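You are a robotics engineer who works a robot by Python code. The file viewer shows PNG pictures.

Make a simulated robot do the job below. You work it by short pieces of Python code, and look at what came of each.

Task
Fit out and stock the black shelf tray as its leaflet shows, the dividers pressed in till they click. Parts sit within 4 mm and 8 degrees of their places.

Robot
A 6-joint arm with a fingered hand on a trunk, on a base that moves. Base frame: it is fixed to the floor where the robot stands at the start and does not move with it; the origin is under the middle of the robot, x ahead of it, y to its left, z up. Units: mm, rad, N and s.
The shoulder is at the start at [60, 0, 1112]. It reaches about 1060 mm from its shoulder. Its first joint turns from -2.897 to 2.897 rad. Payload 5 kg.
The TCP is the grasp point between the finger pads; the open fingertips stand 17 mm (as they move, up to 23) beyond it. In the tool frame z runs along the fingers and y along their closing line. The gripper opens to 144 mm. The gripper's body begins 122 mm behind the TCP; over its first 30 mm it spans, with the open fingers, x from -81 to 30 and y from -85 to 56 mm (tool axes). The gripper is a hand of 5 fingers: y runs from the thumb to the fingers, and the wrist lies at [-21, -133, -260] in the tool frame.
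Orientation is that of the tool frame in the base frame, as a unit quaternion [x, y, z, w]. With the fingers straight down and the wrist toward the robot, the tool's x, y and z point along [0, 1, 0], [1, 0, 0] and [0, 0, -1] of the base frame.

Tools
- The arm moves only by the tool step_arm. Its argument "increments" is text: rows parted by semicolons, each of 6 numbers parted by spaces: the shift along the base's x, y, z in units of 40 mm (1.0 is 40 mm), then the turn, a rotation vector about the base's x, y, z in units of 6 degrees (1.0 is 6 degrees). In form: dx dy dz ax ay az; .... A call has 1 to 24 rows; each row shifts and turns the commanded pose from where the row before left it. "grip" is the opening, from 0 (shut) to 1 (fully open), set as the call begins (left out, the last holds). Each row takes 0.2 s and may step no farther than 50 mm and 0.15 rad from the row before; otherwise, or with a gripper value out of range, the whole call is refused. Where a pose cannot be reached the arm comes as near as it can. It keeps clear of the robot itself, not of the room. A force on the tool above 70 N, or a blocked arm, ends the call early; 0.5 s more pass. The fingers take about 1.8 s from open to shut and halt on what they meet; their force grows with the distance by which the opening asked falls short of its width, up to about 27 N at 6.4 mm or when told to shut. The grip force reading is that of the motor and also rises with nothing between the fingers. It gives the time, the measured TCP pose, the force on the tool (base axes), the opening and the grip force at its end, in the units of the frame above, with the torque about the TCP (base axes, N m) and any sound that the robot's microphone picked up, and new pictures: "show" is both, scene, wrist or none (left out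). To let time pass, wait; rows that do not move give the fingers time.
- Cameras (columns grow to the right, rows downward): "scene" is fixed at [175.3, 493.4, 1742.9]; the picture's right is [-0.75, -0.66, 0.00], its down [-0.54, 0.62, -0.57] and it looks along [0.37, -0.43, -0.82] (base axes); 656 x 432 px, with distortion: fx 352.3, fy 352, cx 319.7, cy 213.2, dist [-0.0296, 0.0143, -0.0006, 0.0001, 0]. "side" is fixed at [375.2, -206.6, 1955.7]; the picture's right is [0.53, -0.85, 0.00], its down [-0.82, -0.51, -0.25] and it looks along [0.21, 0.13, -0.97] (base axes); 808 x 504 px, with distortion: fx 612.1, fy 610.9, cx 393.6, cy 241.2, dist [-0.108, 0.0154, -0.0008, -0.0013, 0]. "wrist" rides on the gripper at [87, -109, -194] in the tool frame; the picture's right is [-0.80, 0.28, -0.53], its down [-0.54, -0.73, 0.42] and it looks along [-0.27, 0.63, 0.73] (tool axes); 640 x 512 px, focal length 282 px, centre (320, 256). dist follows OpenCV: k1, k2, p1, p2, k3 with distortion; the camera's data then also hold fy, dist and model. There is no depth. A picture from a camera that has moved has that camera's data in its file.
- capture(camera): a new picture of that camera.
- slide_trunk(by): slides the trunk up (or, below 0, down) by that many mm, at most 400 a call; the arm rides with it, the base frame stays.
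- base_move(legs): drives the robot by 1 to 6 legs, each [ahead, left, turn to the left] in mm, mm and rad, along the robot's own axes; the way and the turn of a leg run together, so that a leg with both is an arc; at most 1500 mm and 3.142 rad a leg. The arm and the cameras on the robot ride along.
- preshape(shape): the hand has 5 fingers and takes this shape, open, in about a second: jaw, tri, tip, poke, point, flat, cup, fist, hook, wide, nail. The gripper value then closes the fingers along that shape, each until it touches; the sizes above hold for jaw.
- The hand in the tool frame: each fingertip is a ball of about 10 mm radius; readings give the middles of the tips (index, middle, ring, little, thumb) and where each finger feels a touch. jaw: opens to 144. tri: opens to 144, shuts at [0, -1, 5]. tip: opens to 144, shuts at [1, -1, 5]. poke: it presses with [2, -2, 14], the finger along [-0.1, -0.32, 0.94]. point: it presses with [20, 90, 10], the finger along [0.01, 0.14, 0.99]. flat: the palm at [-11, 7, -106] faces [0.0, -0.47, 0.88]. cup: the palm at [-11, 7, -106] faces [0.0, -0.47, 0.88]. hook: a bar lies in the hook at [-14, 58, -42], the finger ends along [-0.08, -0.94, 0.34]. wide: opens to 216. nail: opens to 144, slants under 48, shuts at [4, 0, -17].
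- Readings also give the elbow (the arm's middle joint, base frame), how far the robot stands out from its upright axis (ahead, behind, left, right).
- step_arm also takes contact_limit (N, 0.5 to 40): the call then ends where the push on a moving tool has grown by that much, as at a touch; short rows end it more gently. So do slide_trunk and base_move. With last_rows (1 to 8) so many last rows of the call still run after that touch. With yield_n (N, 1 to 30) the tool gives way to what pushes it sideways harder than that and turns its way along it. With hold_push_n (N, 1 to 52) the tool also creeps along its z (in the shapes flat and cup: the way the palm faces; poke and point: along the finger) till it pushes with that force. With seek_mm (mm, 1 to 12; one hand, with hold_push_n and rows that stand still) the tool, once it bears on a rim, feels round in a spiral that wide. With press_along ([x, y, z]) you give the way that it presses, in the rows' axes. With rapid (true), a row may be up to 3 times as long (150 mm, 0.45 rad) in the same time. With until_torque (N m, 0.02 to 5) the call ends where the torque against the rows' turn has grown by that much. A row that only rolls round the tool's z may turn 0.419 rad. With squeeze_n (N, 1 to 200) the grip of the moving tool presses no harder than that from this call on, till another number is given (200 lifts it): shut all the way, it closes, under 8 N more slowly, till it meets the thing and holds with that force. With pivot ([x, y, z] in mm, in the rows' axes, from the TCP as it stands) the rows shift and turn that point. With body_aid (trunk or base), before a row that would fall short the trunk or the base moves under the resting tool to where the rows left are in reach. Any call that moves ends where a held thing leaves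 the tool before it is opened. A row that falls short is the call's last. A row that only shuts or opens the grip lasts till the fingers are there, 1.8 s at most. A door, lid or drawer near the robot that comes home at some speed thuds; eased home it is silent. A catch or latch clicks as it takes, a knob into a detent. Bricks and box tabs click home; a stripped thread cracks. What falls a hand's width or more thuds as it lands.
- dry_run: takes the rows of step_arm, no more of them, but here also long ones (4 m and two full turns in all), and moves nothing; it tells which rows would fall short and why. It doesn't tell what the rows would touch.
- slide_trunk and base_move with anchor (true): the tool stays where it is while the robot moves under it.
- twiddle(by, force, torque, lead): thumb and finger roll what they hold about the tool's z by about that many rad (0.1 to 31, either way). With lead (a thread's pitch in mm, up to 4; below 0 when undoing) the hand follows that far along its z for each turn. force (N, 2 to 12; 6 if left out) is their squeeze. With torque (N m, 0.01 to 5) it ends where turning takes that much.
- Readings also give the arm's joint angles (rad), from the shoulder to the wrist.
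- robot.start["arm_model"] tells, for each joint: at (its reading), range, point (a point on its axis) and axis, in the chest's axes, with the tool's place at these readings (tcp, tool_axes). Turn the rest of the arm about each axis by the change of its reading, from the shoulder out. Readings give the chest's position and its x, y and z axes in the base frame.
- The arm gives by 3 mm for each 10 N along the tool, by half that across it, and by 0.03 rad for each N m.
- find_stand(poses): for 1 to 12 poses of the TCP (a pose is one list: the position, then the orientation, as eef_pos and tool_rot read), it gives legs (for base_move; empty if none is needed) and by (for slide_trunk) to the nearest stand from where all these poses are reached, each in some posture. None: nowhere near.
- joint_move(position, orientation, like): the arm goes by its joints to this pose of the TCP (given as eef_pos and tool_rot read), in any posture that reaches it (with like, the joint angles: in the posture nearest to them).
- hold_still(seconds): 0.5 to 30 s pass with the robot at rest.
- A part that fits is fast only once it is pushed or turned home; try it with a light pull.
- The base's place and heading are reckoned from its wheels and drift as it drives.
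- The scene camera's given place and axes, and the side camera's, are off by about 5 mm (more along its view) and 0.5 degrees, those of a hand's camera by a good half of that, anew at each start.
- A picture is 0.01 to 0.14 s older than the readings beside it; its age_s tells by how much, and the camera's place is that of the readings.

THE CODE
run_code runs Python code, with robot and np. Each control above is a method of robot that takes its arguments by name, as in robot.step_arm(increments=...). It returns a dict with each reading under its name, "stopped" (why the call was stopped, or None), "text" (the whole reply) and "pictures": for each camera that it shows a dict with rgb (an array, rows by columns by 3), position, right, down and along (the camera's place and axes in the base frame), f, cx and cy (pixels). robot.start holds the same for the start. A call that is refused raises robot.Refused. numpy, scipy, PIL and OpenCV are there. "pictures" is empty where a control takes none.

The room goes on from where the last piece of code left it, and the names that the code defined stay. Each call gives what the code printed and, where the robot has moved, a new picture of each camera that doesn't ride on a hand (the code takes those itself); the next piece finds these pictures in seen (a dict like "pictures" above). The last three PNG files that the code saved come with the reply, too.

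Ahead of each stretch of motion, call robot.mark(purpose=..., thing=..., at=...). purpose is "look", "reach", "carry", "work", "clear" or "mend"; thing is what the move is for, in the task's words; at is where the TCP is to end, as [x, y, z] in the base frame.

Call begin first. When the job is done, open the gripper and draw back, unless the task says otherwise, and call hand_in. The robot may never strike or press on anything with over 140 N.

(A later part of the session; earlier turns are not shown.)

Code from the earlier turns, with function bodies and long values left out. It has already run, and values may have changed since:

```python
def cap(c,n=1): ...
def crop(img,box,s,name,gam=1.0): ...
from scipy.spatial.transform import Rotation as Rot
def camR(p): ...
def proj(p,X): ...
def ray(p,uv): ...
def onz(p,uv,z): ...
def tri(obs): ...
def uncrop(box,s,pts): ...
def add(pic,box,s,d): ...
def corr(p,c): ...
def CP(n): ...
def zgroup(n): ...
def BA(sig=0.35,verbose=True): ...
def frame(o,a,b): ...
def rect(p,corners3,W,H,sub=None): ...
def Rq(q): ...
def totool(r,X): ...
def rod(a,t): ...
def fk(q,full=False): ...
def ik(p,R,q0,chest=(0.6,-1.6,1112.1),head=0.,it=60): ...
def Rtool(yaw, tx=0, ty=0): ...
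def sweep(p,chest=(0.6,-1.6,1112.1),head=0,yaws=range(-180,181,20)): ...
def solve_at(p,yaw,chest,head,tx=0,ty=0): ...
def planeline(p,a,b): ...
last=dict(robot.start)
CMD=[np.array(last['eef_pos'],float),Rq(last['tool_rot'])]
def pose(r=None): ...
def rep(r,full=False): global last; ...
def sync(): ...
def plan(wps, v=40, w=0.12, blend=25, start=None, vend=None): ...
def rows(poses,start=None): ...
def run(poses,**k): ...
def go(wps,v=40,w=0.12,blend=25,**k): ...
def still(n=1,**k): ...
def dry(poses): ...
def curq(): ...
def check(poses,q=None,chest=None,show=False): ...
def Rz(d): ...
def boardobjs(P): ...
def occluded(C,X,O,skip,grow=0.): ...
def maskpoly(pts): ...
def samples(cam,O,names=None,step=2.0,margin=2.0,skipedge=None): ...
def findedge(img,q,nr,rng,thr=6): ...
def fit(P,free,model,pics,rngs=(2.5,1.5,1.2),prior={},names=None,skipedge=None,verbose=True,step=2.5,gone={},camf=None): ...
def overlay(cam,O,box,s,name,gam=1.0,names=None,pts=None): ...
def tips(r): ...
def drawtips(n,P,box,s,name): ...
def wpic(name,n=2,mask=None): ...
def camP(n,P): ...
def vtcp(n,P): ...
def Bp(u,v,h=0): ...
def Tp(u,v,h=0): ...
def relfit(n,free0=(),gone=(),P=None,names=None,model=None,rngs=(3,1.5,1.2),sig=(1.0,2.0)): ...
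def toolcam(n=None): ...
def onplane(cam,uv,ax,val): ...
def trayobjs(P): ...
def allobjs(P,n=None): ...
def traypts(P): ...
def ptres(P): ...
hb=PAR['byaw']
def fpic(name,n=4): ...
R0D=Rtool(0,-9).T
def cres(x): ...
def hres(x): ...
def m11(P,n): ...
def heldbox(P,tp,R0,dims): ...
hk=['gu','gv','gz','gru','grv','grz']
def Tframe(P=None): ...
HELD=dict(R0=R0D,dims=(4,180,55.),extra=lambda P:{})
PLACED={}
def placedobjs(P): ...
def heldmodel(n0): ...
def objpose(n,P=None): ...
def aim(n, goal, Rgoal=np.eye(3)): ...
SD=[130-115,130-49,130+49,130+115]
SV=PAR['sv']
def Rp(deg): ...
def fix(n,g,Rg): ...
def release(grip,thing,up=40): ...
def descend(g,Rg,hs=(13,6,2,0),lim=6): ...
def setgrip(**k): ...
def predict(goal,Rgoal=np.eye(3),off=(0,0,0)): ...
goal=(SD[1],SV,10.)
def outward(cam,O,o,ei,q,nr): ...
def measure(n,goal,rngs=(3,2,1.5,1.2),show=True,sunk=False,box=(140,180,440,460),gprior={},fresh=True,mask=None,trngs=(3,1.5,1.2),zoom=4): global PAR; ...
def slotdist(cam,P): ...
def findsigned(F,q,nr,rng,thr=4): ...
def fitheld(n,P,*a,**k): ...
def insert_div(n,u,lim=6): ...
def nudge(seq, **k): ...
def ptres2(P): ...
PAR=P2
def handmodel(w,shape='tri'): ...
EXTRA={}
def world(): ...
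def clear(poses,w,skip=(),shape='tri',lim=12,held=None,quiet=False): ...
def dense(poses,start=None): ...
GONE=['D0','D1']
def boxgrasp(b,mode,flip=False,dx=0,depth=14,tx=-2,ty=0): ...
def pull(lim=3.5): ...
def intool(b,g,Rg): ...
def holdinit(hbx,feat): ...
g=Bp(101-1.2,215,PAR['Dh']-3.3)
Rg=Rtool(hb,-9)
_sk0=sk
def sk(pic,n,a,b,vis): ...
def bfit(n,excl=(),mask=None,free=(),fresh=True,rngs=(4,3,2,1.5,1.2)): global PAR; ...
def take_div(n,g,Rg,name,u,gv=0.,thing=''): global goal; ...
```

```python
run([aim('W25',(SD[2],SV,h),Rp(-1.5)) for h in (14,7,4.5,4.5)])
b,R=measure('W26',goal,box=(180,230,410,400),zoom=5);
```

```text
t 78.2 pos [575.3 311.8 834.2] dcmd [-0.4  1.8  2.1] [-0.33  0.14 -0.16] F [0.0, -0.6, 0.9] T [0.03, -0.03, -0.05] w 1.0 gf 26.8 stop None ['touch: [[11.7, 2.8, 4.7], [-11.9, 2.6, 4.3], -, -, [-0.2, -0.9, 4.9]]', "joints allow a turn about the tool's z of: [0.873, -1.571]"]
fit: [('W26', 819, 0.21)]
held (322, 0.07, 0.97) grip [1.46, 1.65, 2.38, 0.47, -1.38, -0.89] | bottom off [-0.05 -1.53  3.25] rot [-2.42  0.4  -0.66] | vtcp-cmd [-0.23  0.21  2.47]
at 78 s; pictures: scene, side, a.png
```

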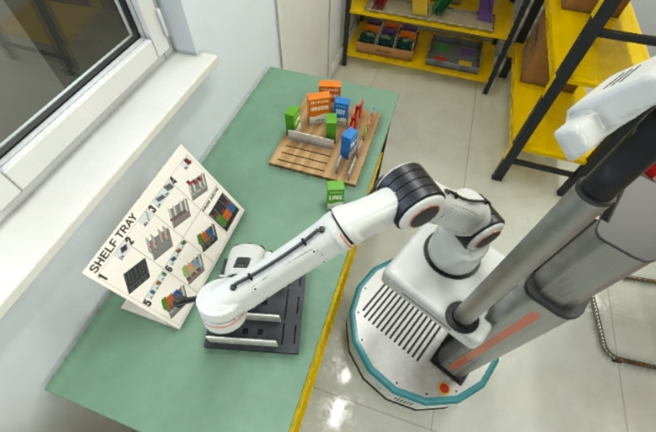

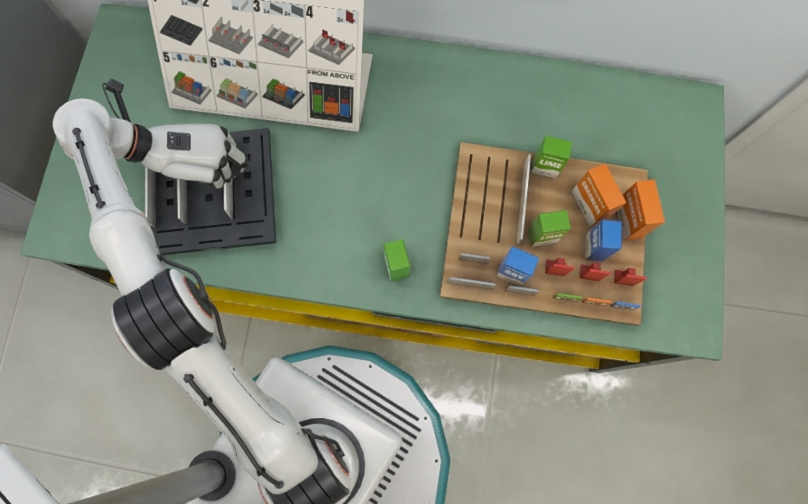

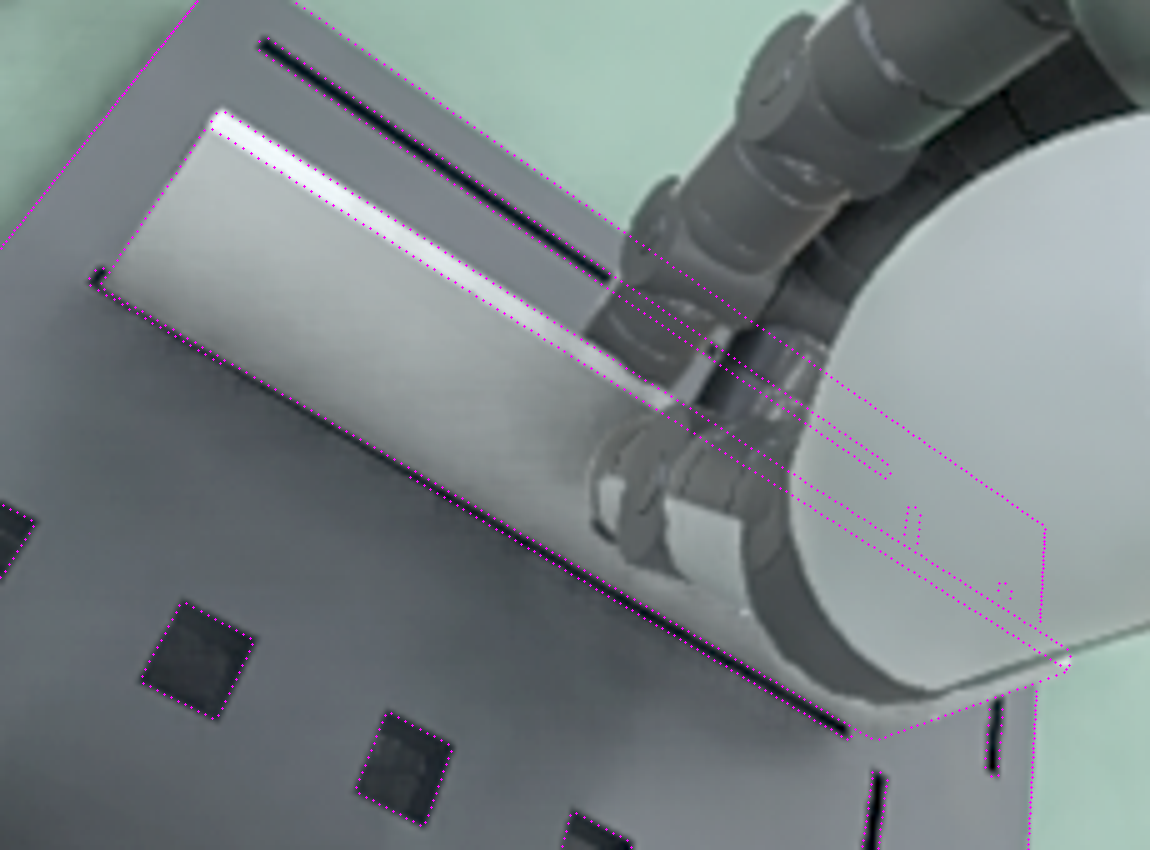

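```python
PL={'W11':[],'W13':[],'W18':['pd0'],'W19':['pd0'],'W25':['pd0','pd1'],'W26':['pd0','pd1']}
GR={'W11':(0.07,1.23,3.81,1.28,-4.05,-1.11),'W13':(0.3,0.03,3.6,0.05,-4.38,-2.74),'W18':(0.92,-0.48,5.48,1.25,-2.49,0.16),'W19':(1.07,-0.69,5.02,1.44,-2.47,-0.33),'W25':(0.92,1.76,3.12,0.97,-1.65,-0.23),'W26':(1.46,1.65,2.38,0.47,-1.38,-0.89)}
HB={n:heldbox(dict(zip(hk,GR[n])),vtcp(n,PAR),R0D,(4,180,55)) for n in GR}; PO=placedobjs(PAR)
def mt(P,n):
    O=trayobjs(P); O.update({k:PO[k] for k in PL[n]}); O['held']=HB[n]; return O
PAR['df']=0.
def camPf(n,P):
    c=camP(n,P); c['f']=c['f']+P['df']; return c
tk=['tW','tH','tt','sA','sB','sv','sl','sw','fv','fl0','fl1','lv','ll','hv','hp','hs','lane']
ek=[f'e{n}_{i}' for n in PL for i in range(6)]
pr={k:(0,0.5 if int(k[-1])<3 else 1.0) for k in ek}; pr.update({k:(None,0.3) for k in tk}); pr['hp']=(40,0.001)
P2=fit(PAR,['tx','ty','tyaw','tz','df']+tk+ek,mt,list(PL),rngs=(1.3,1.2),prior=pr,names=list(trayobjs(PAR)),camf=camPf,step=2.5)
print({k:round(float(P2[k]),2) for k in ['tx','ty','tyaw','tz','df']+tk}); print([[round(P2[f'e{n}_{i}'],1) for i in range(6)] for n in PL])
```

```text
fit: [('W11', 585, 0.08), ('W13', 555, 0.08), ('W18', 716, 0.11), ('W19', 723, 0.1), ('W25', 712, 0.11), ('W26', 636, 0.12)]
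{'tx': 354.44, 'ty': 363.23, 'tyaw': -52.38, 'tz': 778.3, 'df': 0.84, 'tW': 260.33, 'tH': 249.83, 'tt': 15.36, 'sA': 115.2, 'sB': 49.11, 'sv': 144.46, 'sl': 181.18, 'sw': 4.13, 'fv': 44.88, 'fl0': 57.0, 'fl1': 88.5, 'lv': 12.85, 'll': 49.0, 'hv': 107.0, 'hp': 40.0, 'hs': 14.56, 'lane': 82.14}
[[np.float64(-0.9), np.float64(0.4), np.float64(-0.1), np.float64(-3.1), np.float64(-0.7), np.float64(0.2)], [np.float64(0.1), np.float64(-0.1), np.float64(-0.5), np.float64(-1.3), np.float64(-1.2), np.float64(-1.6)], [np.float64(-0.0), np.float64(-0.6), np.float64(0.0), np.float64(-1.7), np.float64(-2.4), np.float64(1.5)], [np.float64(-0.2), np.float64(0.2), np.float64(-0.2), np.float64(-0.2), np.float64(-1.9), np.float64(0.9)], [np.float64(0.1), np.float64(-0.5), np.float64(0.7), np.float64(-0.2), np.float64(-0.9), np.float64(-0.2)], [np.float64(1.1), np.float64(0.6), np.float64(0.3), np.float64(-0.7), np.float64(-1.3), np.float64(0.1)]]
at 78 s; pictures: none, as the robot has not moved
```

```python
P2.update(df=0.,tW=260.,tH=250.,sA=115.,sB=49.,lane=82.)
P2=fit(P2,['tx','ty','tyaw','tz','sv','hv','fv','lv','hs','sl']+ek,mt,list(PL),rngs=(1.2,),prior=pr,names=list(trayobjs(PAR)),step=2.5)
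print({k:round(float(P2[k]),2) for k in ['tx','ty','tyaw','tz']+tk}); PAR=P2; SV=PAR['sv']; ht=PAR['tyaw']
for k in PLACED: PLACED[k]=(PLACED[k][0],SV)+PLACED[k][2:]
goal=(SD[2],SV,0)
b,R=measure('W26',goal,fresh=False,show=False,gprior=dict(gu=(0.9,0.1),gz=(3.1,0.2)))
def insert_div(n,u,lim=7,dv=0.2):
    robot.mark(purpose='work',thing='divider',at=list(aim(n,(u,SV,-10))[0]))
    b,R=objpose(n)
    A=[aim(n,(u,SV+d,h),Rp(pi)) for h,pi,d in [(min(b[2],4),-1.6,0),(2,-1.6,0),(0,-1.3,dv),(-2,-0.5,dv),(-4,0,dv),(-7,0,dv),(-10,0,0),(-12,0,0),(-13.5,0,0)]]
    return run(A,contact_limit=lim)
r=insert_div('W26',SD[2])
measure('W27',goal,sunk=True,box=(180,230,410,400),zoom=5);
```

```text
fit: [('W11', 583, 0.08), ('W13', 555, 0.08), ('W18', 714, 0.11), ('W19', 724, 0.11), ('W25', 708, 0.11), ('W26', 647, 0.12)]
{'tx': 353.92, 'ty': 363.73, 'tyaw': -52.37, 'tz': 778.77, 'tW': 260.0, 'tH': 250.0, 'tt': 15.36, 'sA': 115.0, 'sB': 49.0, 'sv': 144.39, 'sl': 181.14, 'sw': 4.13, 'fv': 44.97, 'fl0': 57.0, 'fl1': 88.5, 'lv': 12.9, 'll': 49.0, 'hv': 107.18, 'hp': 40.0, 'hs': 14.53, 'lane': 82.0}
fit: [('W26', 829, 0.12)]
held (327, 0.07, 0.95) grip [0.97, 1.47, 2.92, 0.86, -1.55, -0.63] | bottom off [-0.57 -0.86  4.08] rot [-1.89  0.25 -0.33] | vtcp-cmd [0.45 0.88 2.86]
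t 80.2 pos [576.7 310.9 826.8] dcmd [ 1.4  1.8 12.3] [-0.47  0.15 -0.01] F [0.2, 0.5, -1.3] T [-0.01, 0.02, 0.04] w 0.9 gf 26.7 stop stopped in row 7: the force on the tool changed by as much as was asked; the commanded pose now lies on the row's line, as far along as the tool got ['touch: [[12.0, 2.5, 3.2], [-13.4, 2.9, 4.4], -, -, [0.0, -1.1, 5.0]]', "joints allow a turn about the tool's z of: [1.047, -1.571]", "stopped in row 7: the force on the tool changed by as much as was asked; the commanded pose now lies on the row's line, as far along as the tool got"]
fit: [('W27', 820, 0.15)]
held (181, 0.09, 0.97) grip [1.08, 1.81, 2.9, 0.07, -2.05, -0.98] | bottom off [ 1.32  0.49 -4.13] rot [-0.88 -0.58 -0.1 ] | vtcp-cmd [ 0.21 -0.81 -0.01]
at 80 s; pictures: scene, side, a.png
```

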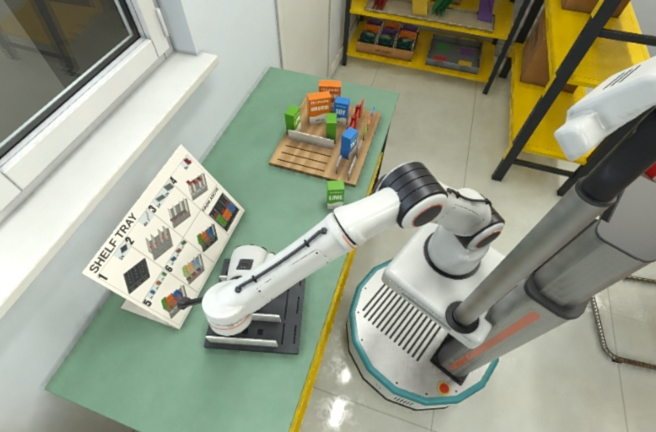

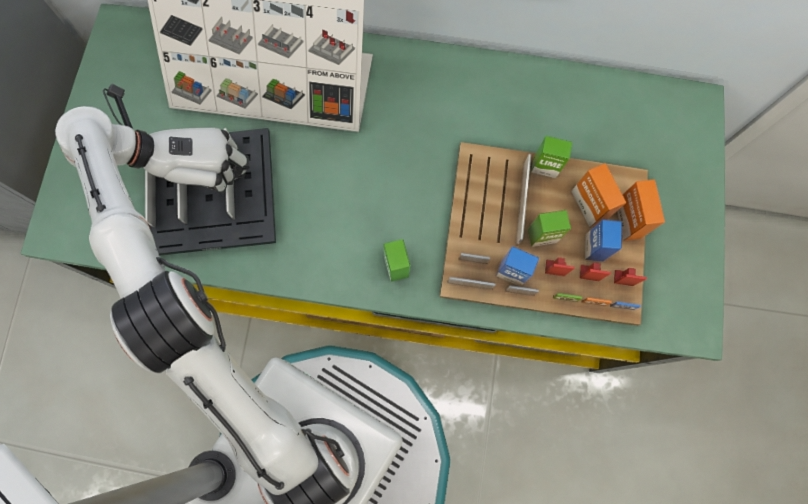

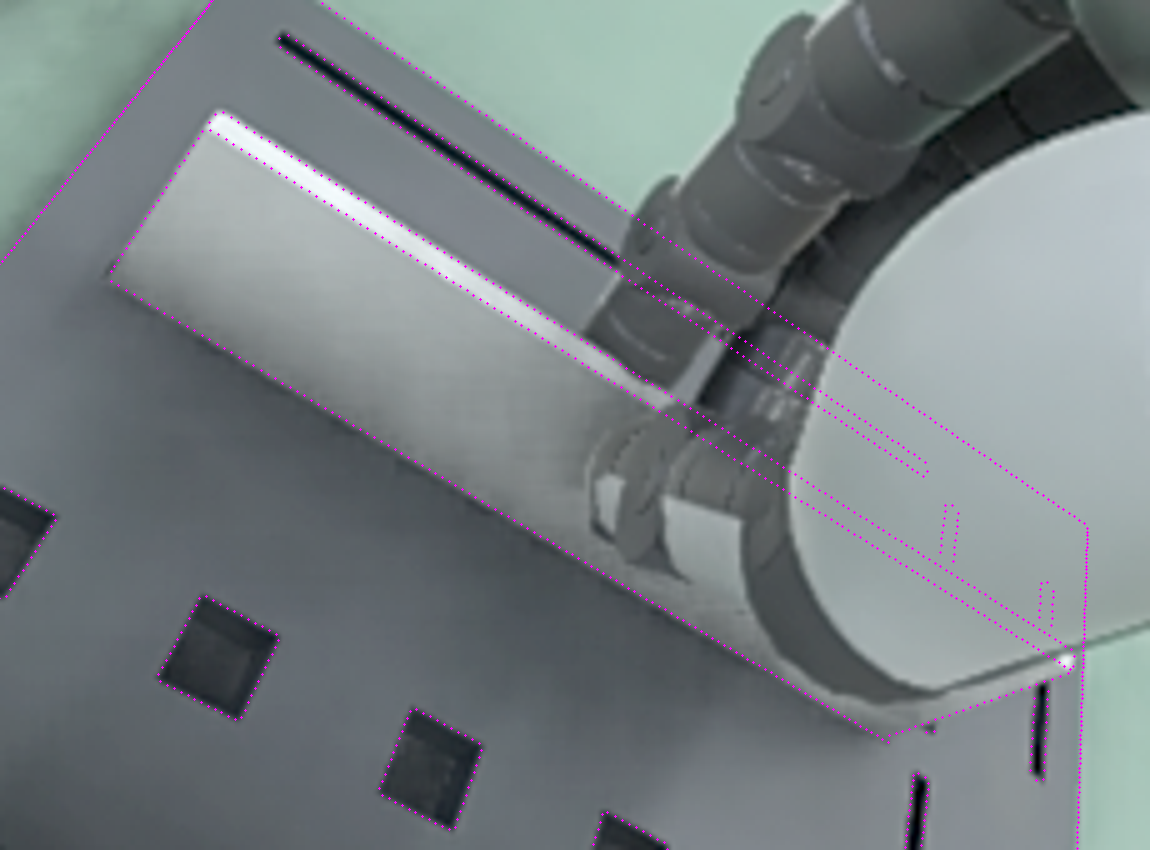

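```python
r=nudge([(0,0,-1.5,0.3),(0,0,-3.5,0.6),(0,0,-5.5,0.8),(0,0,-7.5,0.8),(0,0,-9,0.8),(0,0,-10.5,0.8)],contact_limit=14)
measure('W28',goal,sunk=True,box=(180,230,410,400),zoom=5);
```

```text
t 81.7 pos [575.7 311.7 821.2] dcmd [-1.   0.8  4.9] [ 0.29 -0.2  -0.14] F [-2.0, -0.2, 10.7] T [-0.04, 0.0, 0.04] w 1.2 gf 26.9 stop None ['touch: [[12.7, 3.1, 4.6], [-12.1, 3.0, 4.3], -, -, [0.3, -1.0, 4.3]]', "joints allow a turn about the tool's z of: [2.094, -1.571]", 'heard: snap']
fit: [('W28', 772, 0.17)]
held (170, 0.1, 0.99) grip [1.01, 1.74, 3.31, -0.4, -3.19, -1.19] | bottom off [ 1.47  0.74 -9.62] rot [-0.2  -1.69 -0.26] | vtcp-cmd [-0.52 -0.28  4.54]
at 82 s; pictures: scene, side, a.png
```

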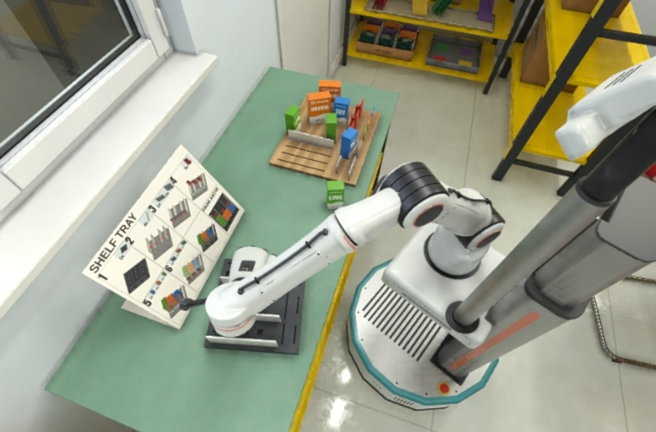

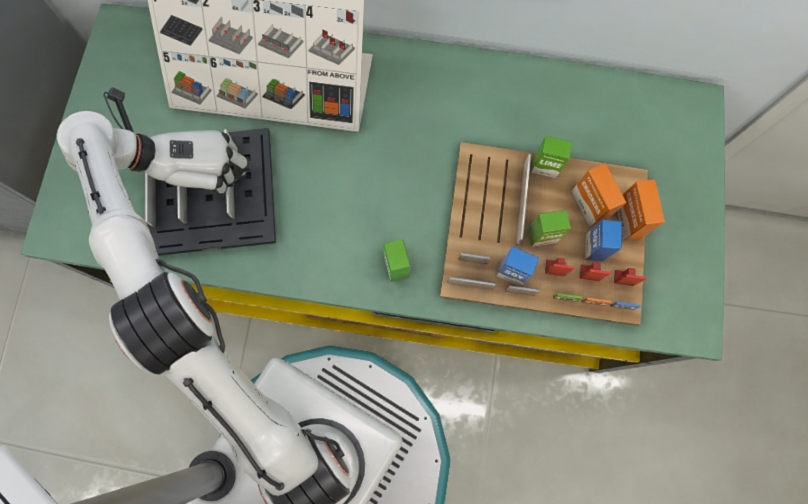

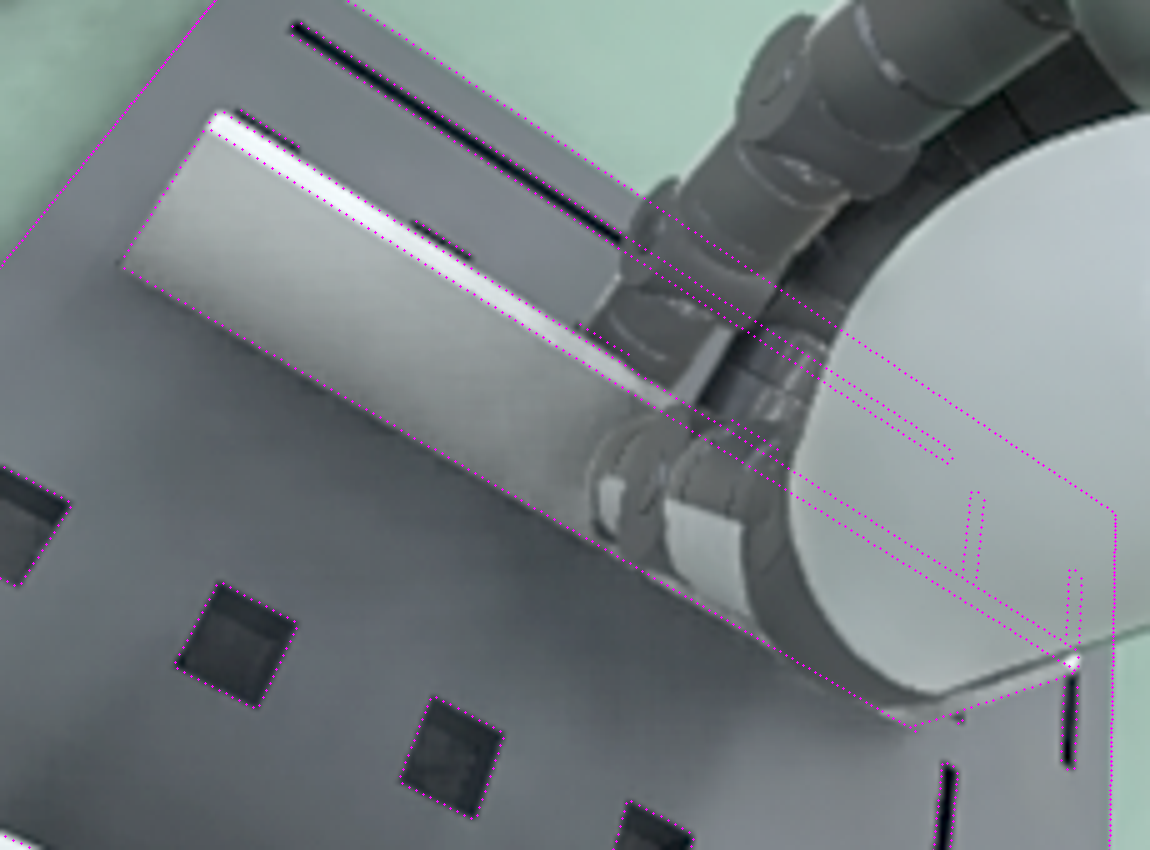

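```python
def pull(extra=1.6):
    f=last['force'][2]; z0=last['eef_pos'][2]; p0=CMD[0].copy(); up=max(f,0)/2.4+extra
    r=run([(p0+[0,0,up*0.6],CMD[1]),(p0+[0,0,up],CMD[1])]+[(p0+[0,0,up],CMD[1])]*2)
    print('rose',round(r['eef_pos'][2]-z0,1),'mean force',r.get('mean force')); return r['mean force'][2]<-1.5
ok=pull(2.0); print(ok)
if ok:
    PLACED['pd2']=(SD[2],SV,4,180,45.3)
    release(0.078,'third divider')
    g=Bp(139-0.6,229,PAR['Dh']-4.0); Rg=Rtool(hb,-9)
    robot.mark(purpose='reach',thing='fourth divider',at=list(g))
    ps=plan([(CMD[0]+[0,0,60],None),(g+[0,0,65],Rg),(g+[0,0,24],Rg)],v=46,blend=20); check(ps); assert clear(dense(ps)[4:],11,skip=['D3'])>4
    run(ps); bfit('W29'); overlay(camP('W29',PAR),world(),(100,100,440,480),3,'a.png')
```

```text
t 82.5 pos [576.9 311.  822.1] dcmd [ 0.2  0.1 -0.7] [0.21 0.03 0.06] F [0.1, 2.8, -2.6] T [0.03, 0.02, -0.03] w 1.2 gf 26.7 stop None ['mean force: [-0.25, 2.01, -2.05]', 'touch: [[11.7, 3.0, 4.3], [-12.8, 1.6, 4.7], -, -, [0.2, -1.8, 3.8]]', "joints allow a turn about the tool's z of: [2.094, -1.571]"]
rose 0.9 mean force [-0.25, 2.01, -2.05]
True
t 83.8 pos [576.7 310.4 822.3] dcmd [ 0.  -0.5 -0.5] [ 0.21  0.02 -0.05] F [0.1, 0.9, 0.2] T [0.04, 0.0, 0.0] w 11.9 gf 0.0 stop None ['mean force: [-0.23, 0.43, -0.89]', "joints allow a turn about the tool's z of: [2.094, -1.571]"]
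17 rows; max err 0.0 max dq [0.08 0.06 0.1  0.03 0.07 0.07] min|q5| 1.20 end [-0.15  0.51  1.62 -1.28  1.2   1.52]
clearance {}
t 87.7 pos [ 856.6 -218.2  843.1] dcmd [-1.2  0.8  1.2] [-0.1  -0.1  -0.25] F [0.7, -0.3, 1.0] T [0.0, 0.04, 0.01] w 11.2 gf 0.1 stop None ["joints allow a turn about the tool's z of: [1.396, -0.873]"]
fit: [('W29', 670, 0.23)]
vtcp-cmd [-0.05 -1.76  0.54] [-0.12  0.01 -0.23] reading-cmd [-1.21  0.8   1.16]
at 88 s; pictures: scene, side, a.png
```

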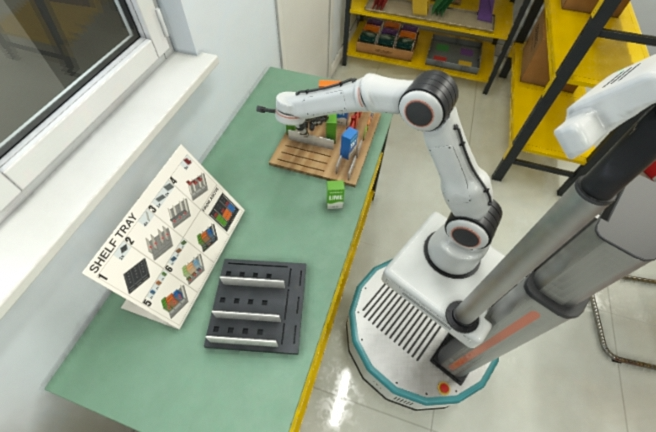

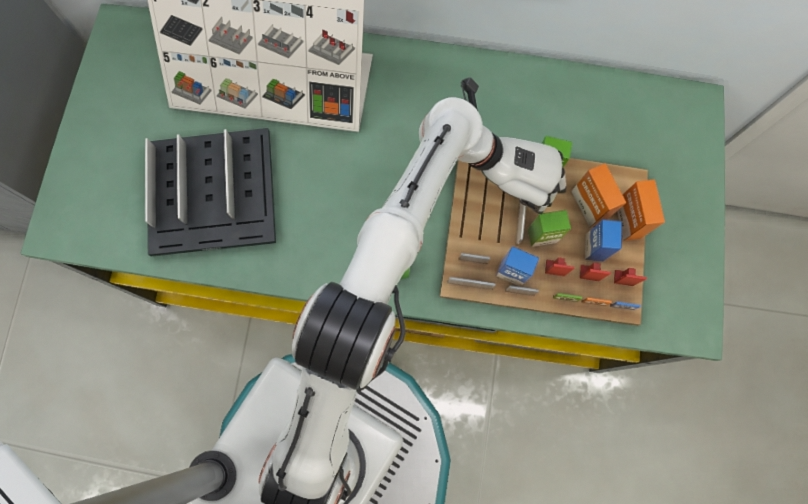

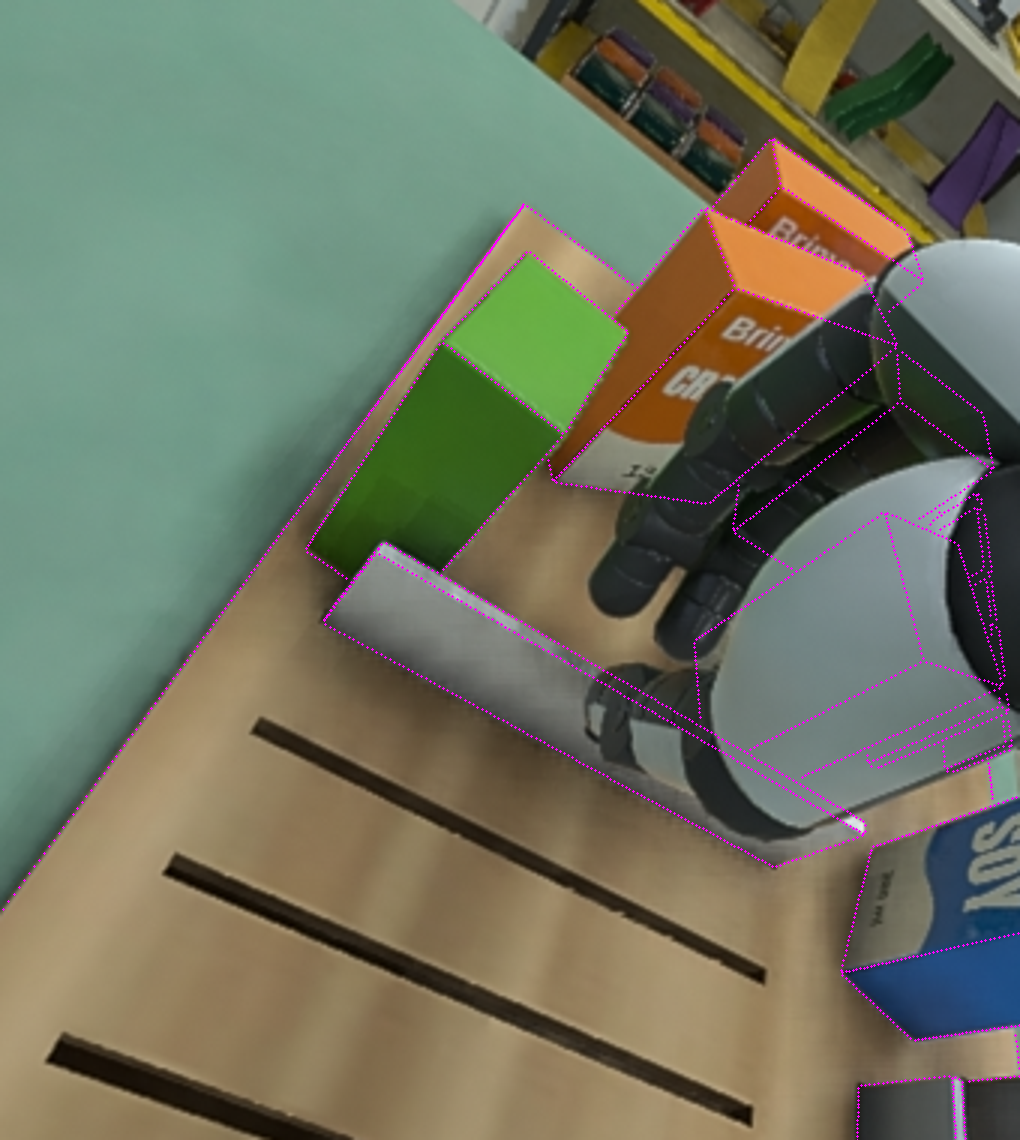

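```python
take_div('W29',g,Rg,'D3',SD[3],gv=-13.5,thing='fourth divider')
measure('W30',goal,rngs=(5,4,3,2,1.5,1.2),box=(180,230,430,420),zoom=5);
```

```text
t 89.5 pos [ 857.9 -217.2  822.4] dcmd [0.  0.  4.6] [-0.19 -0.29 -0.1 ] F [1.0, 0.8, -0.3] T [-0.14, 0.06, -0.06] w 11.2 gf 0.1 stop stopped in row 4: the force on the tool changed by as much as was asked; the commanded pose now lies on the row's line, as far along as the tool got ['touch: [-, -, -, [-70.0, 28.3, -56.1], -]', "joints allow a turn about the tool's z of: [1.571, -0.873]", "stopped in row 4: the force on the tool changed by as much as was asked; the commanded pose now lies on the row's line, as far along as the tool got"]
Traceback (most recent call last):
  File "code56", line 2, in <module>
    take_div('W29',g,Rg,'D3',SD[3],gv=-13.5,thing='fourth divider')
    ~~~~~~~~^^^^^^^^^^^^^^^^^^^^^^^^^^^^^^^^^^^^^^^^^^^^^^^^^^^^^^^
  File "code50", line 4, in take_div
    g1,R1=fix(n,g,Rg); descend(g1+[0,0,0.4],R1)
                       ~~~~~~~^^^^^^^^^^^^^^^^^
  File "code34", line 4, in descend
    if r['stopped']: raise RuntimeError('stopped on the way down')
                     ^^^^^^^^^^^^^^^^^^^^^^^^^^^^^^^^^^^^^^^^^^^^^
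RuntimeError: stopped on the way down
at 90 s; pictures: scene, side
```

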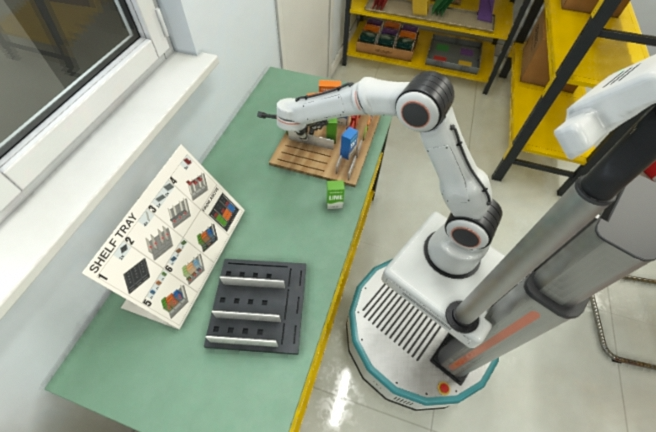

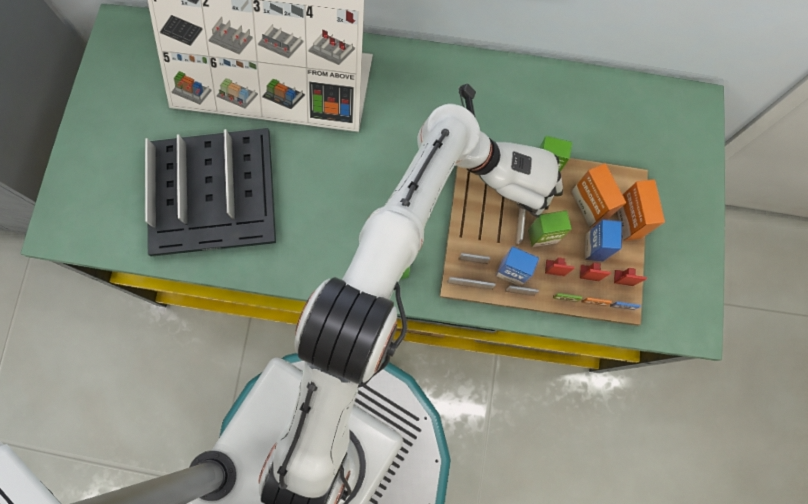

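```python
_hm=handmodel
def handmodel(w,shape='tri'):
    N,C,r=_hm(w,shape); return N+['littlePIP','littlePIP'],np.r_[C,[[-66,21,-62],[-66,24,-85]]],np.r_[r,[12,12]]
bfit('W30',excl=['G3'])
g=Bp(139-0.6,231,PAR['Dh']-5.5); Rg=Rtool(hb,-9,-8); clear((g,Rg),11,skip=['D3'])
robot.mark(purpose='mend',thing='fourth divider',at=list(g))
g1,R1=fix('W30',g,Rg)
r=run([(g1+[0,0,6.5],Rtool(hb,-9,-4)),(g1+[0,0,4],R1),(g1,R1)],contact_limit=5)
```

```text
fit: [('W30', 658, 0.22)]
vtcp-cmd [ 0.4  -1.89 -0.33] [0.04 0.05 0.01] reading-cmd [0. 0. 0.]
clearance {'G3': (5.4, 'littlePIP', 0)}
t 90.7 pos [ 858.3 -216.3  815.3] dcmd [-1.   0.  -1.5] [0.33 0.03 0.  ] F [0.1, -1.3, -0.4] T [0.01, 0.0, -0.02] w 11.2 gf 0.1 stop None ["joints allow a turn about the tool's z of: [1.047, -1.047]"]
at 91 s; pictures: scene, side
```

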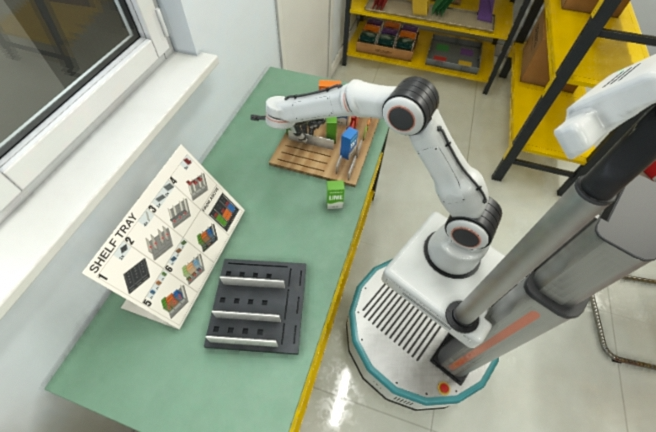

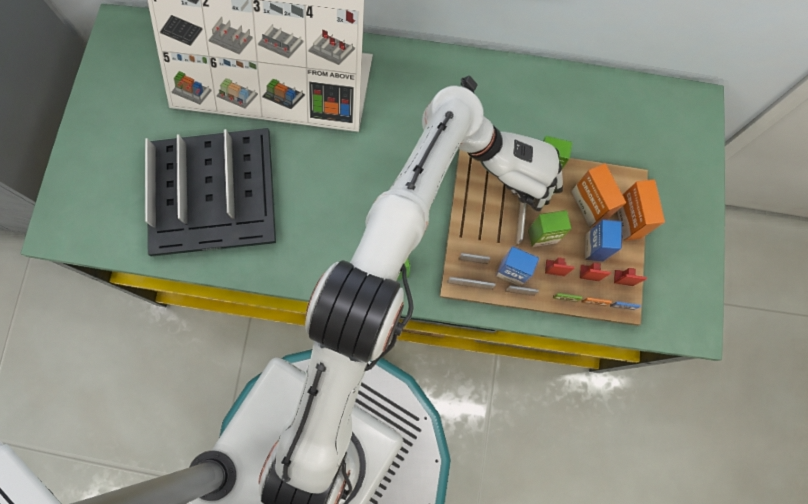

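```python
cS=camP('S0',PAR); cD=camP('D0',PAR)
LBL=tri([(cD,uncrop((140,0),6,(178,645))),(cS,uncrop((70,135),6,(657,1168)))])[0]; LBR=tri([(cD,uncrop((140,0),6,(1315,790))),(cS,uncrop((70,135),6,(1050,452)))])[0]
e=(LBR-LBL)/np.linalg.norm(LBR-LBL); d=ray(cS,uncrop((70,135),6,(72,826)))[0]; LTL=cS['position']+d*((LBL-cS['position'])@e)/(d@e)
f=(LTL-LBL); Lh=np.linalg.norm(f); f/=Lh; nn=np.cross(e,f); print(LBL,LBR,LTL,Lh)
EXTRA['leaflet']=((LBR+LTL)/2,np.c_[e,f,nn],np.array([np.linalg.norm(LBR-LBL)/2,Lh/2,2]))
r=still(1,grip=0.0,squeeze_n=200); assert r['grip_force']>15
GONE.append('D3'); HELD.clear(); HELD.update(R0=Rtool(0,-9,-8).T,dims=(4,180,55.))
Rn=Rz(hb).T@Rtool(hb,-9,-8); HELD['R0']=Rn.T
setgrip(gu=0.7,gv=-15.5,gz=6.,gru=0.5,grv=-3.,grz=-0.8)
goal=(SD[3],SV,20.); hp_,hR=predict(goal,Rp(-1.5),off=(0,0,1.0))
robot.mark(purpose='carry',thing='fourth divider',at=list(hp_-[0,0,30]))
p0=CMD[0].copy(); ps=[(p0+[0,0,h],CMD[1]) for h in (4,11)]+plan([(p0+[0,0,55],None),(hp_+[0,0,20],hR),(hp_,hR)],v=46,blend=20,start=(p0+[0,0,11],CMD[1]))
check(ps); c=clear(dense(ps)[12:],2,held=heldbox(PAR,(np.zeros(3),np.eye(3)),HELD['R0'],HELD['dims']),lim=60); assert c>3
run(ps)
measure('W31',goal,rngs=(6,5,4,3,2,1.5,1.2),box=(180,230,430,420),zoom=5);
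```

```text
[641.07 532.08 765.11] [807.63 145.44 764.17] [ 778.45  590.63 1024.55] 299.35240743938107
t 92.0 pos [ 858.5 -216.5  815.7] dcmd [-0.8 -0.2 -1.1] [ 0.44  0.05 -0.  ] F [-1.5, 0.7, -0.1] T [0.04, 0.04, -0.02] w 0.2 gf 27.1 stop None ['mean force: [-0.14, 0.29, 0.06]', 'touch: [[11.7, 1.9, 4.1], [-10.5, 1.6, 4.9], -, -, [-0.1, -2.8, 5.3]]', "joints allow a turn about the tool's z of: [1.047, -1.047]"]
17 rows; max err 0.0 max dq [0.07 0.05 0.09 0.02 0.07 0.05] min|q5| 1.33 end [-1.02  0.72  1.24 -1.29  1.97  1.31]
clearance {'board': (30.2, 'held', 0), 'F0': (39.6, 'held', 12), 'G1': (15.8, 'held', 0), 'G3': (21.3, 'held', 0), 'B1': (33.4, 'held', 3), 'tray': (16.6, 'held', 55), 'pd2': (40.7, 'thumb0', 55), 'G2': (39.8, 'held', 23), 'leaflet': (49.9, 'held', 55)}
t 96.0 pos [629.4 270.6 849. ] dcmd [-0.9  1.5  2.7] [ 0.07 -0.07 -0.15] F [-1.3, -0.1, -0.1] T [0.0, -0.01, -0.02] w 0.2 gf 27.0 stop None ['touch: [[11.7, 2.2, 4.3], [-13.6, 2.1, 3.9], -, -, [-0.2, -2.2, 5.0]]', "joints allow a turn about the tool's z of: [0.524, -3.665]"]
fit: [('W31', 1139, 0.13)]
held (317, 0.08, 0.91) grip [-0.55, -16.17, 7.08, 0.84, -2.34, -0.46] | bottom off [-1.74 -0.78 22.41] rot [-1.36  0.63  0.14] | vtcp-cmd [-0.18 -0.26  2.19]
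at 96 s; pictures: scene, side, a.png
```

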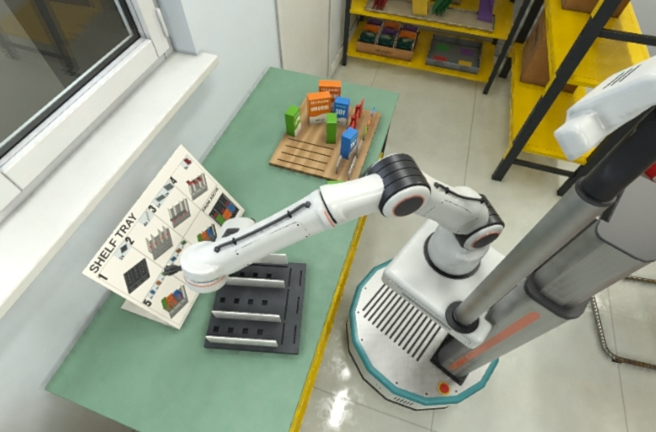

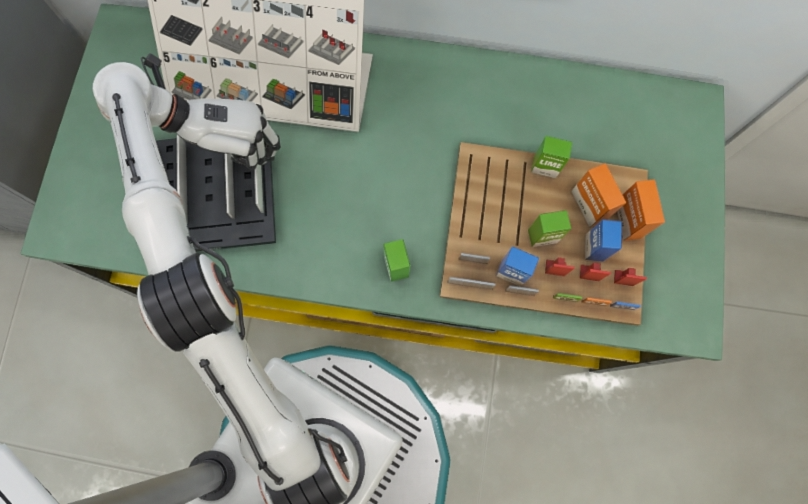

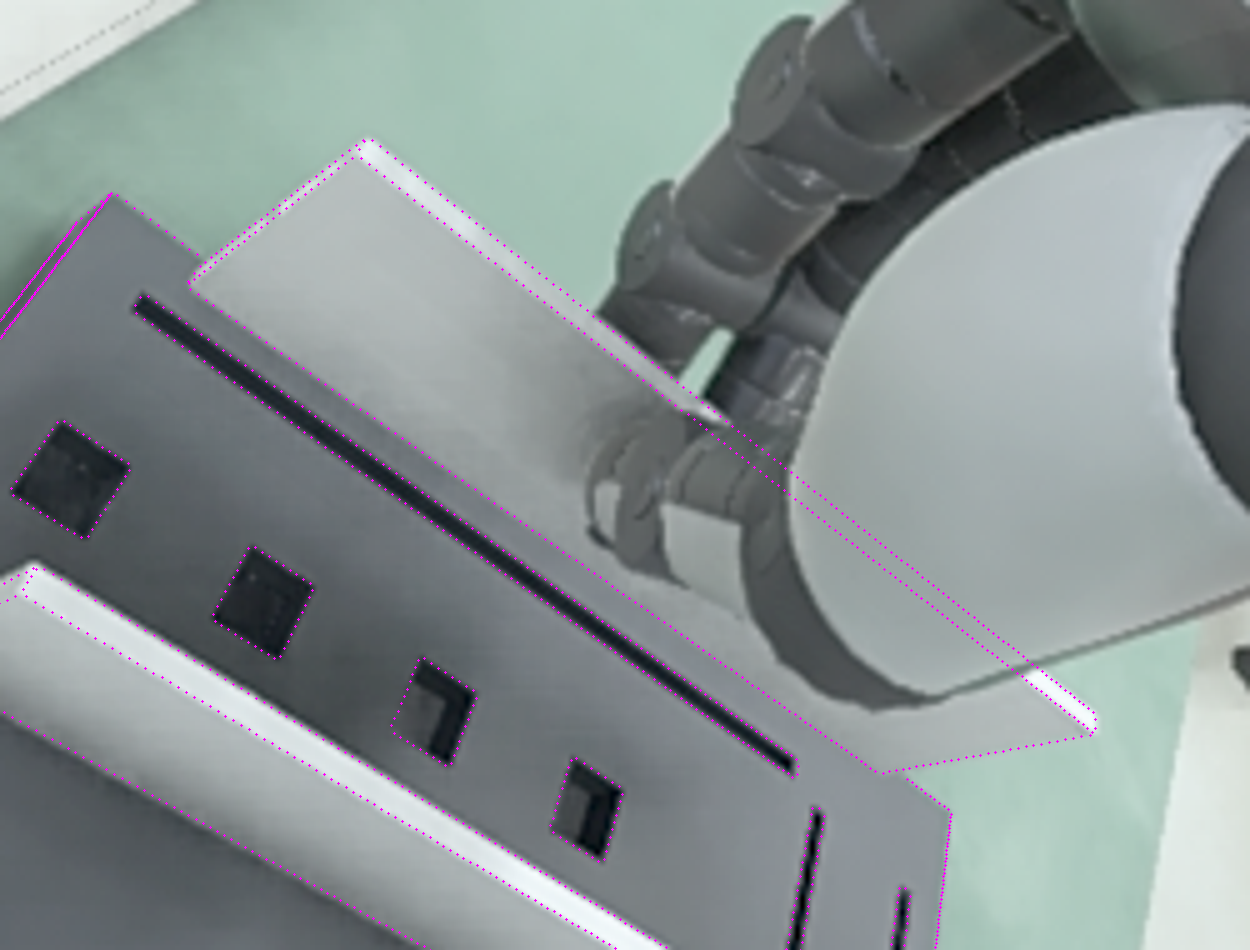

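```python
run([aim('W31',(SD[3],SV,h),Rp(-1.3)) for h in (15,8,4.8,4.8)])
b,R=measure('W32',goal,box=(180,230,430,420),zoom=5,gprior=dict(gu=(None,0.15),gz=(None,0.3)));
```

```text
t 97.0 pos [632.3 268.8 828.1] dcmd [ 0.6  0.3 -0.6] [ 0.13  0.1  -0.09] F [-1.2, 0.6, -0.6] T [0.0, 0.0, 0.01] w 0.2 gf 27.0 stop None ['touch: [[12.2, 1.7, 4.6], [-13.0, 1.6, 4.2], -, -, [0.2, -2.0, 5.4]]', "joints allow a turn about the tool's z of: [0.524, -3.665]"]
fit: [('W32', 1158, 0.16)]
held (302, 0.07, 0.82) grip [-0.5, -15.93, 7.05, 0.21, -1.93, -1.03] | bottom off [ 0.51 -0.4   2.92] rot [-2.03  0.49 -0.42] | vtcp-cmd [ 0.41 -0.94  0.31]
at 97 s; pictures: scene, side, a.png
```

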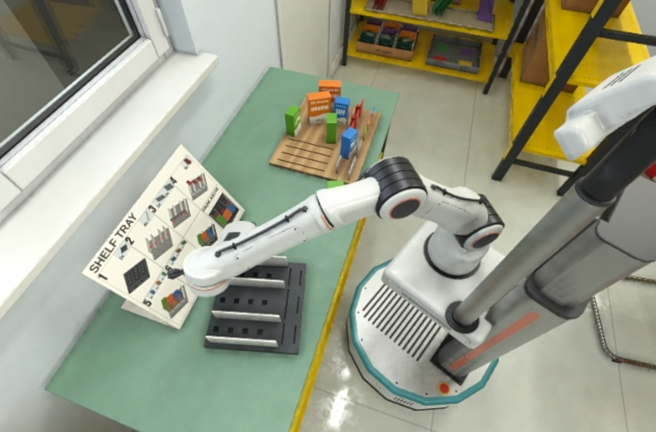

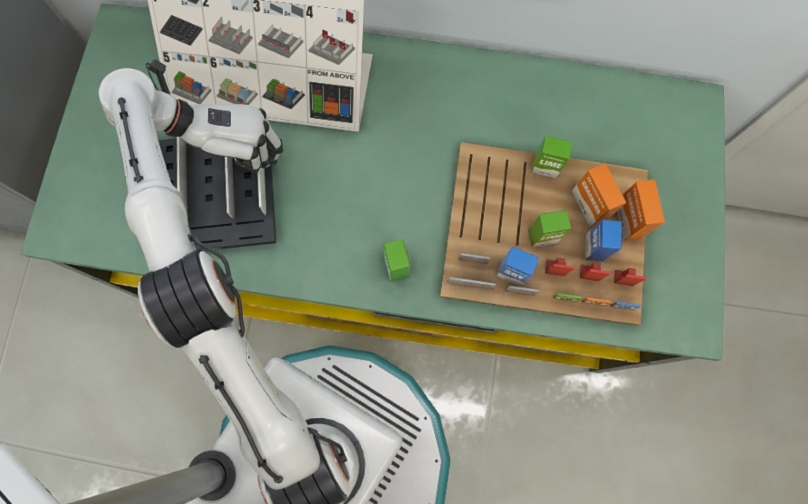

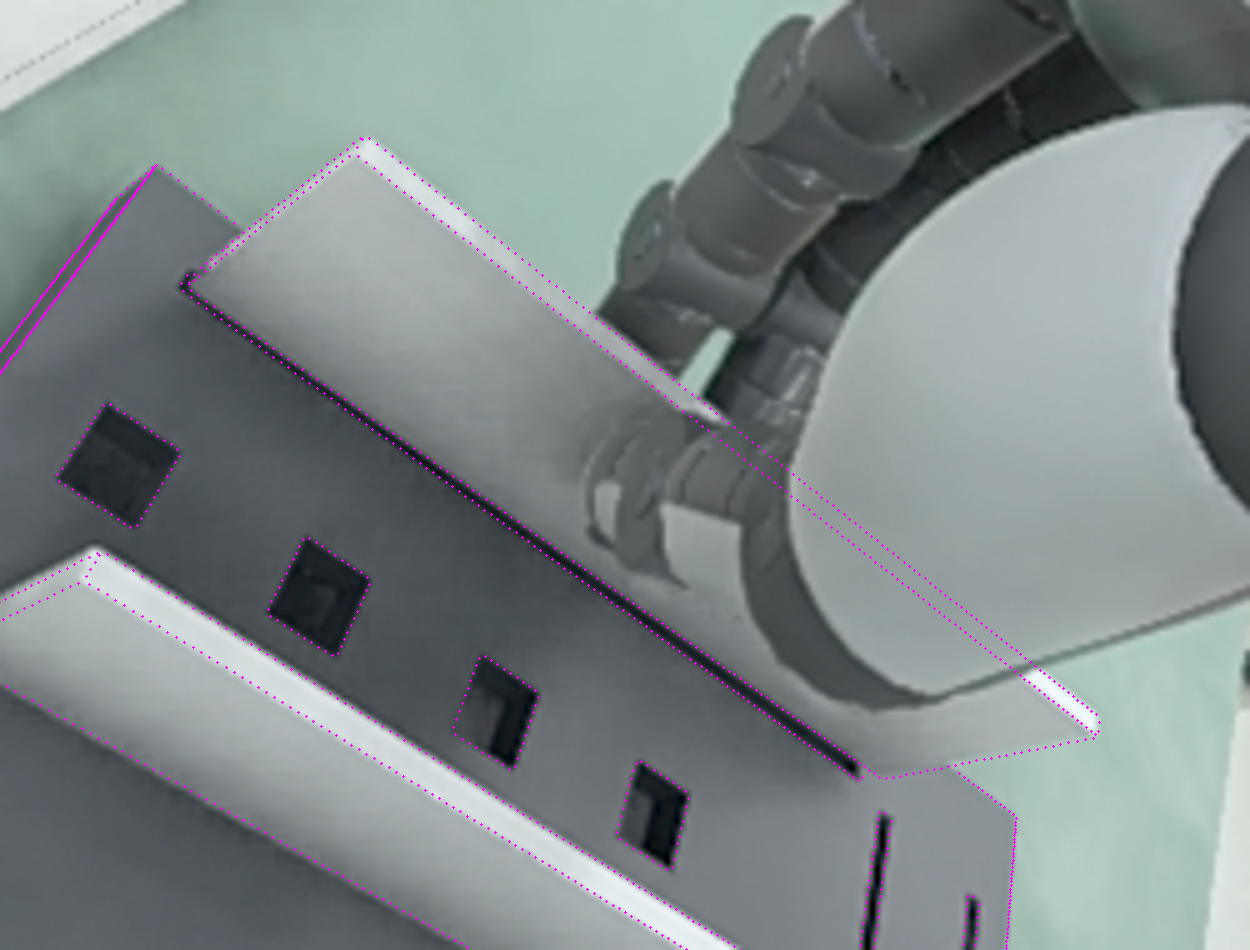

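```python
n='W32'; u=SD[3]
robot.mark(purpose='work',thing='fourth divider',at=list(aim(n,(u,SV,-10))[0]))
A=[aim(n,(u,SV+d,h),Rp(pi)) for h,pi,d in [(3.4,-1.6,0),(2,-1.6,0.1),(0,-1.3,0.4),(-2,-0.5,0.4),(-3.5,0,0.4),(-6,0.3,0.3),(-8.5,0.4,0.2),(-11,0.4,0),(-13,0.4,0),(-14.5,0.4,0)]]
r=run(A[:5],contact_limit=4.5)
if not r['stopped']: r=run(A[5:],contact_limit=15)
measure('W33',goal,sunk=True,box=(180,230,430,420),zoom=5);
```

```text
t 98.5 pos [630.9 269.5 823.8] dcmd [0.5 0.7 0.9] [ 0.13  0.39 -0.05] F [2.5, 1.0, 1.8] T [-0.05, 0.1, 0.01] w 0.2 gf 26.8 stop None ['touch: [[11.6, 2.6, 4.0], [-12.8, 1.1, 3.8], -, -, [0.2, -1.8, 5.3]]', "joints allow a turn about the tool's z of: [0.698, -1.571]"]
t 100.3 pos [630.6 269.9 820.3] dcmd [0.8 1.6 8.3] [-0.06  0.26  0.21] F [0.3, -1.0, 0.5] T [0.0, 0.01, -0.03] w 0.2 gf 27.0 stop stopped in row 5: the force on the tool changed by as much as was asked; the commanded pose now lies on the row's line, as far along as the tool got ['touch: [[12.3, 2.1, 4.2], [-13.2, 1.4, 4.8], -, -, [0.0, -2.5, 5.4]]', "joints allow a turn about the tool's z of: [0.698, -1.571]", "stopped in row 5: the force on the tool changed by as much as was asked; the commanded pose now lies on the row's line, as far along as the tool got"]
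fit: [('W33', 1046, 0.18)]
held (174, 0.08, 0.86) grip [-0.71, -16.08, 7.42, -0.42, -2.65, -1.22] | bottom off [ 0.35  0.93 -7.22] rot [-0.45 -0.7   0.12] | vtcp-cmd [ 0.92 -1.18 -1.2 ]
at 100 s; pictures: scene, side, a.png
```

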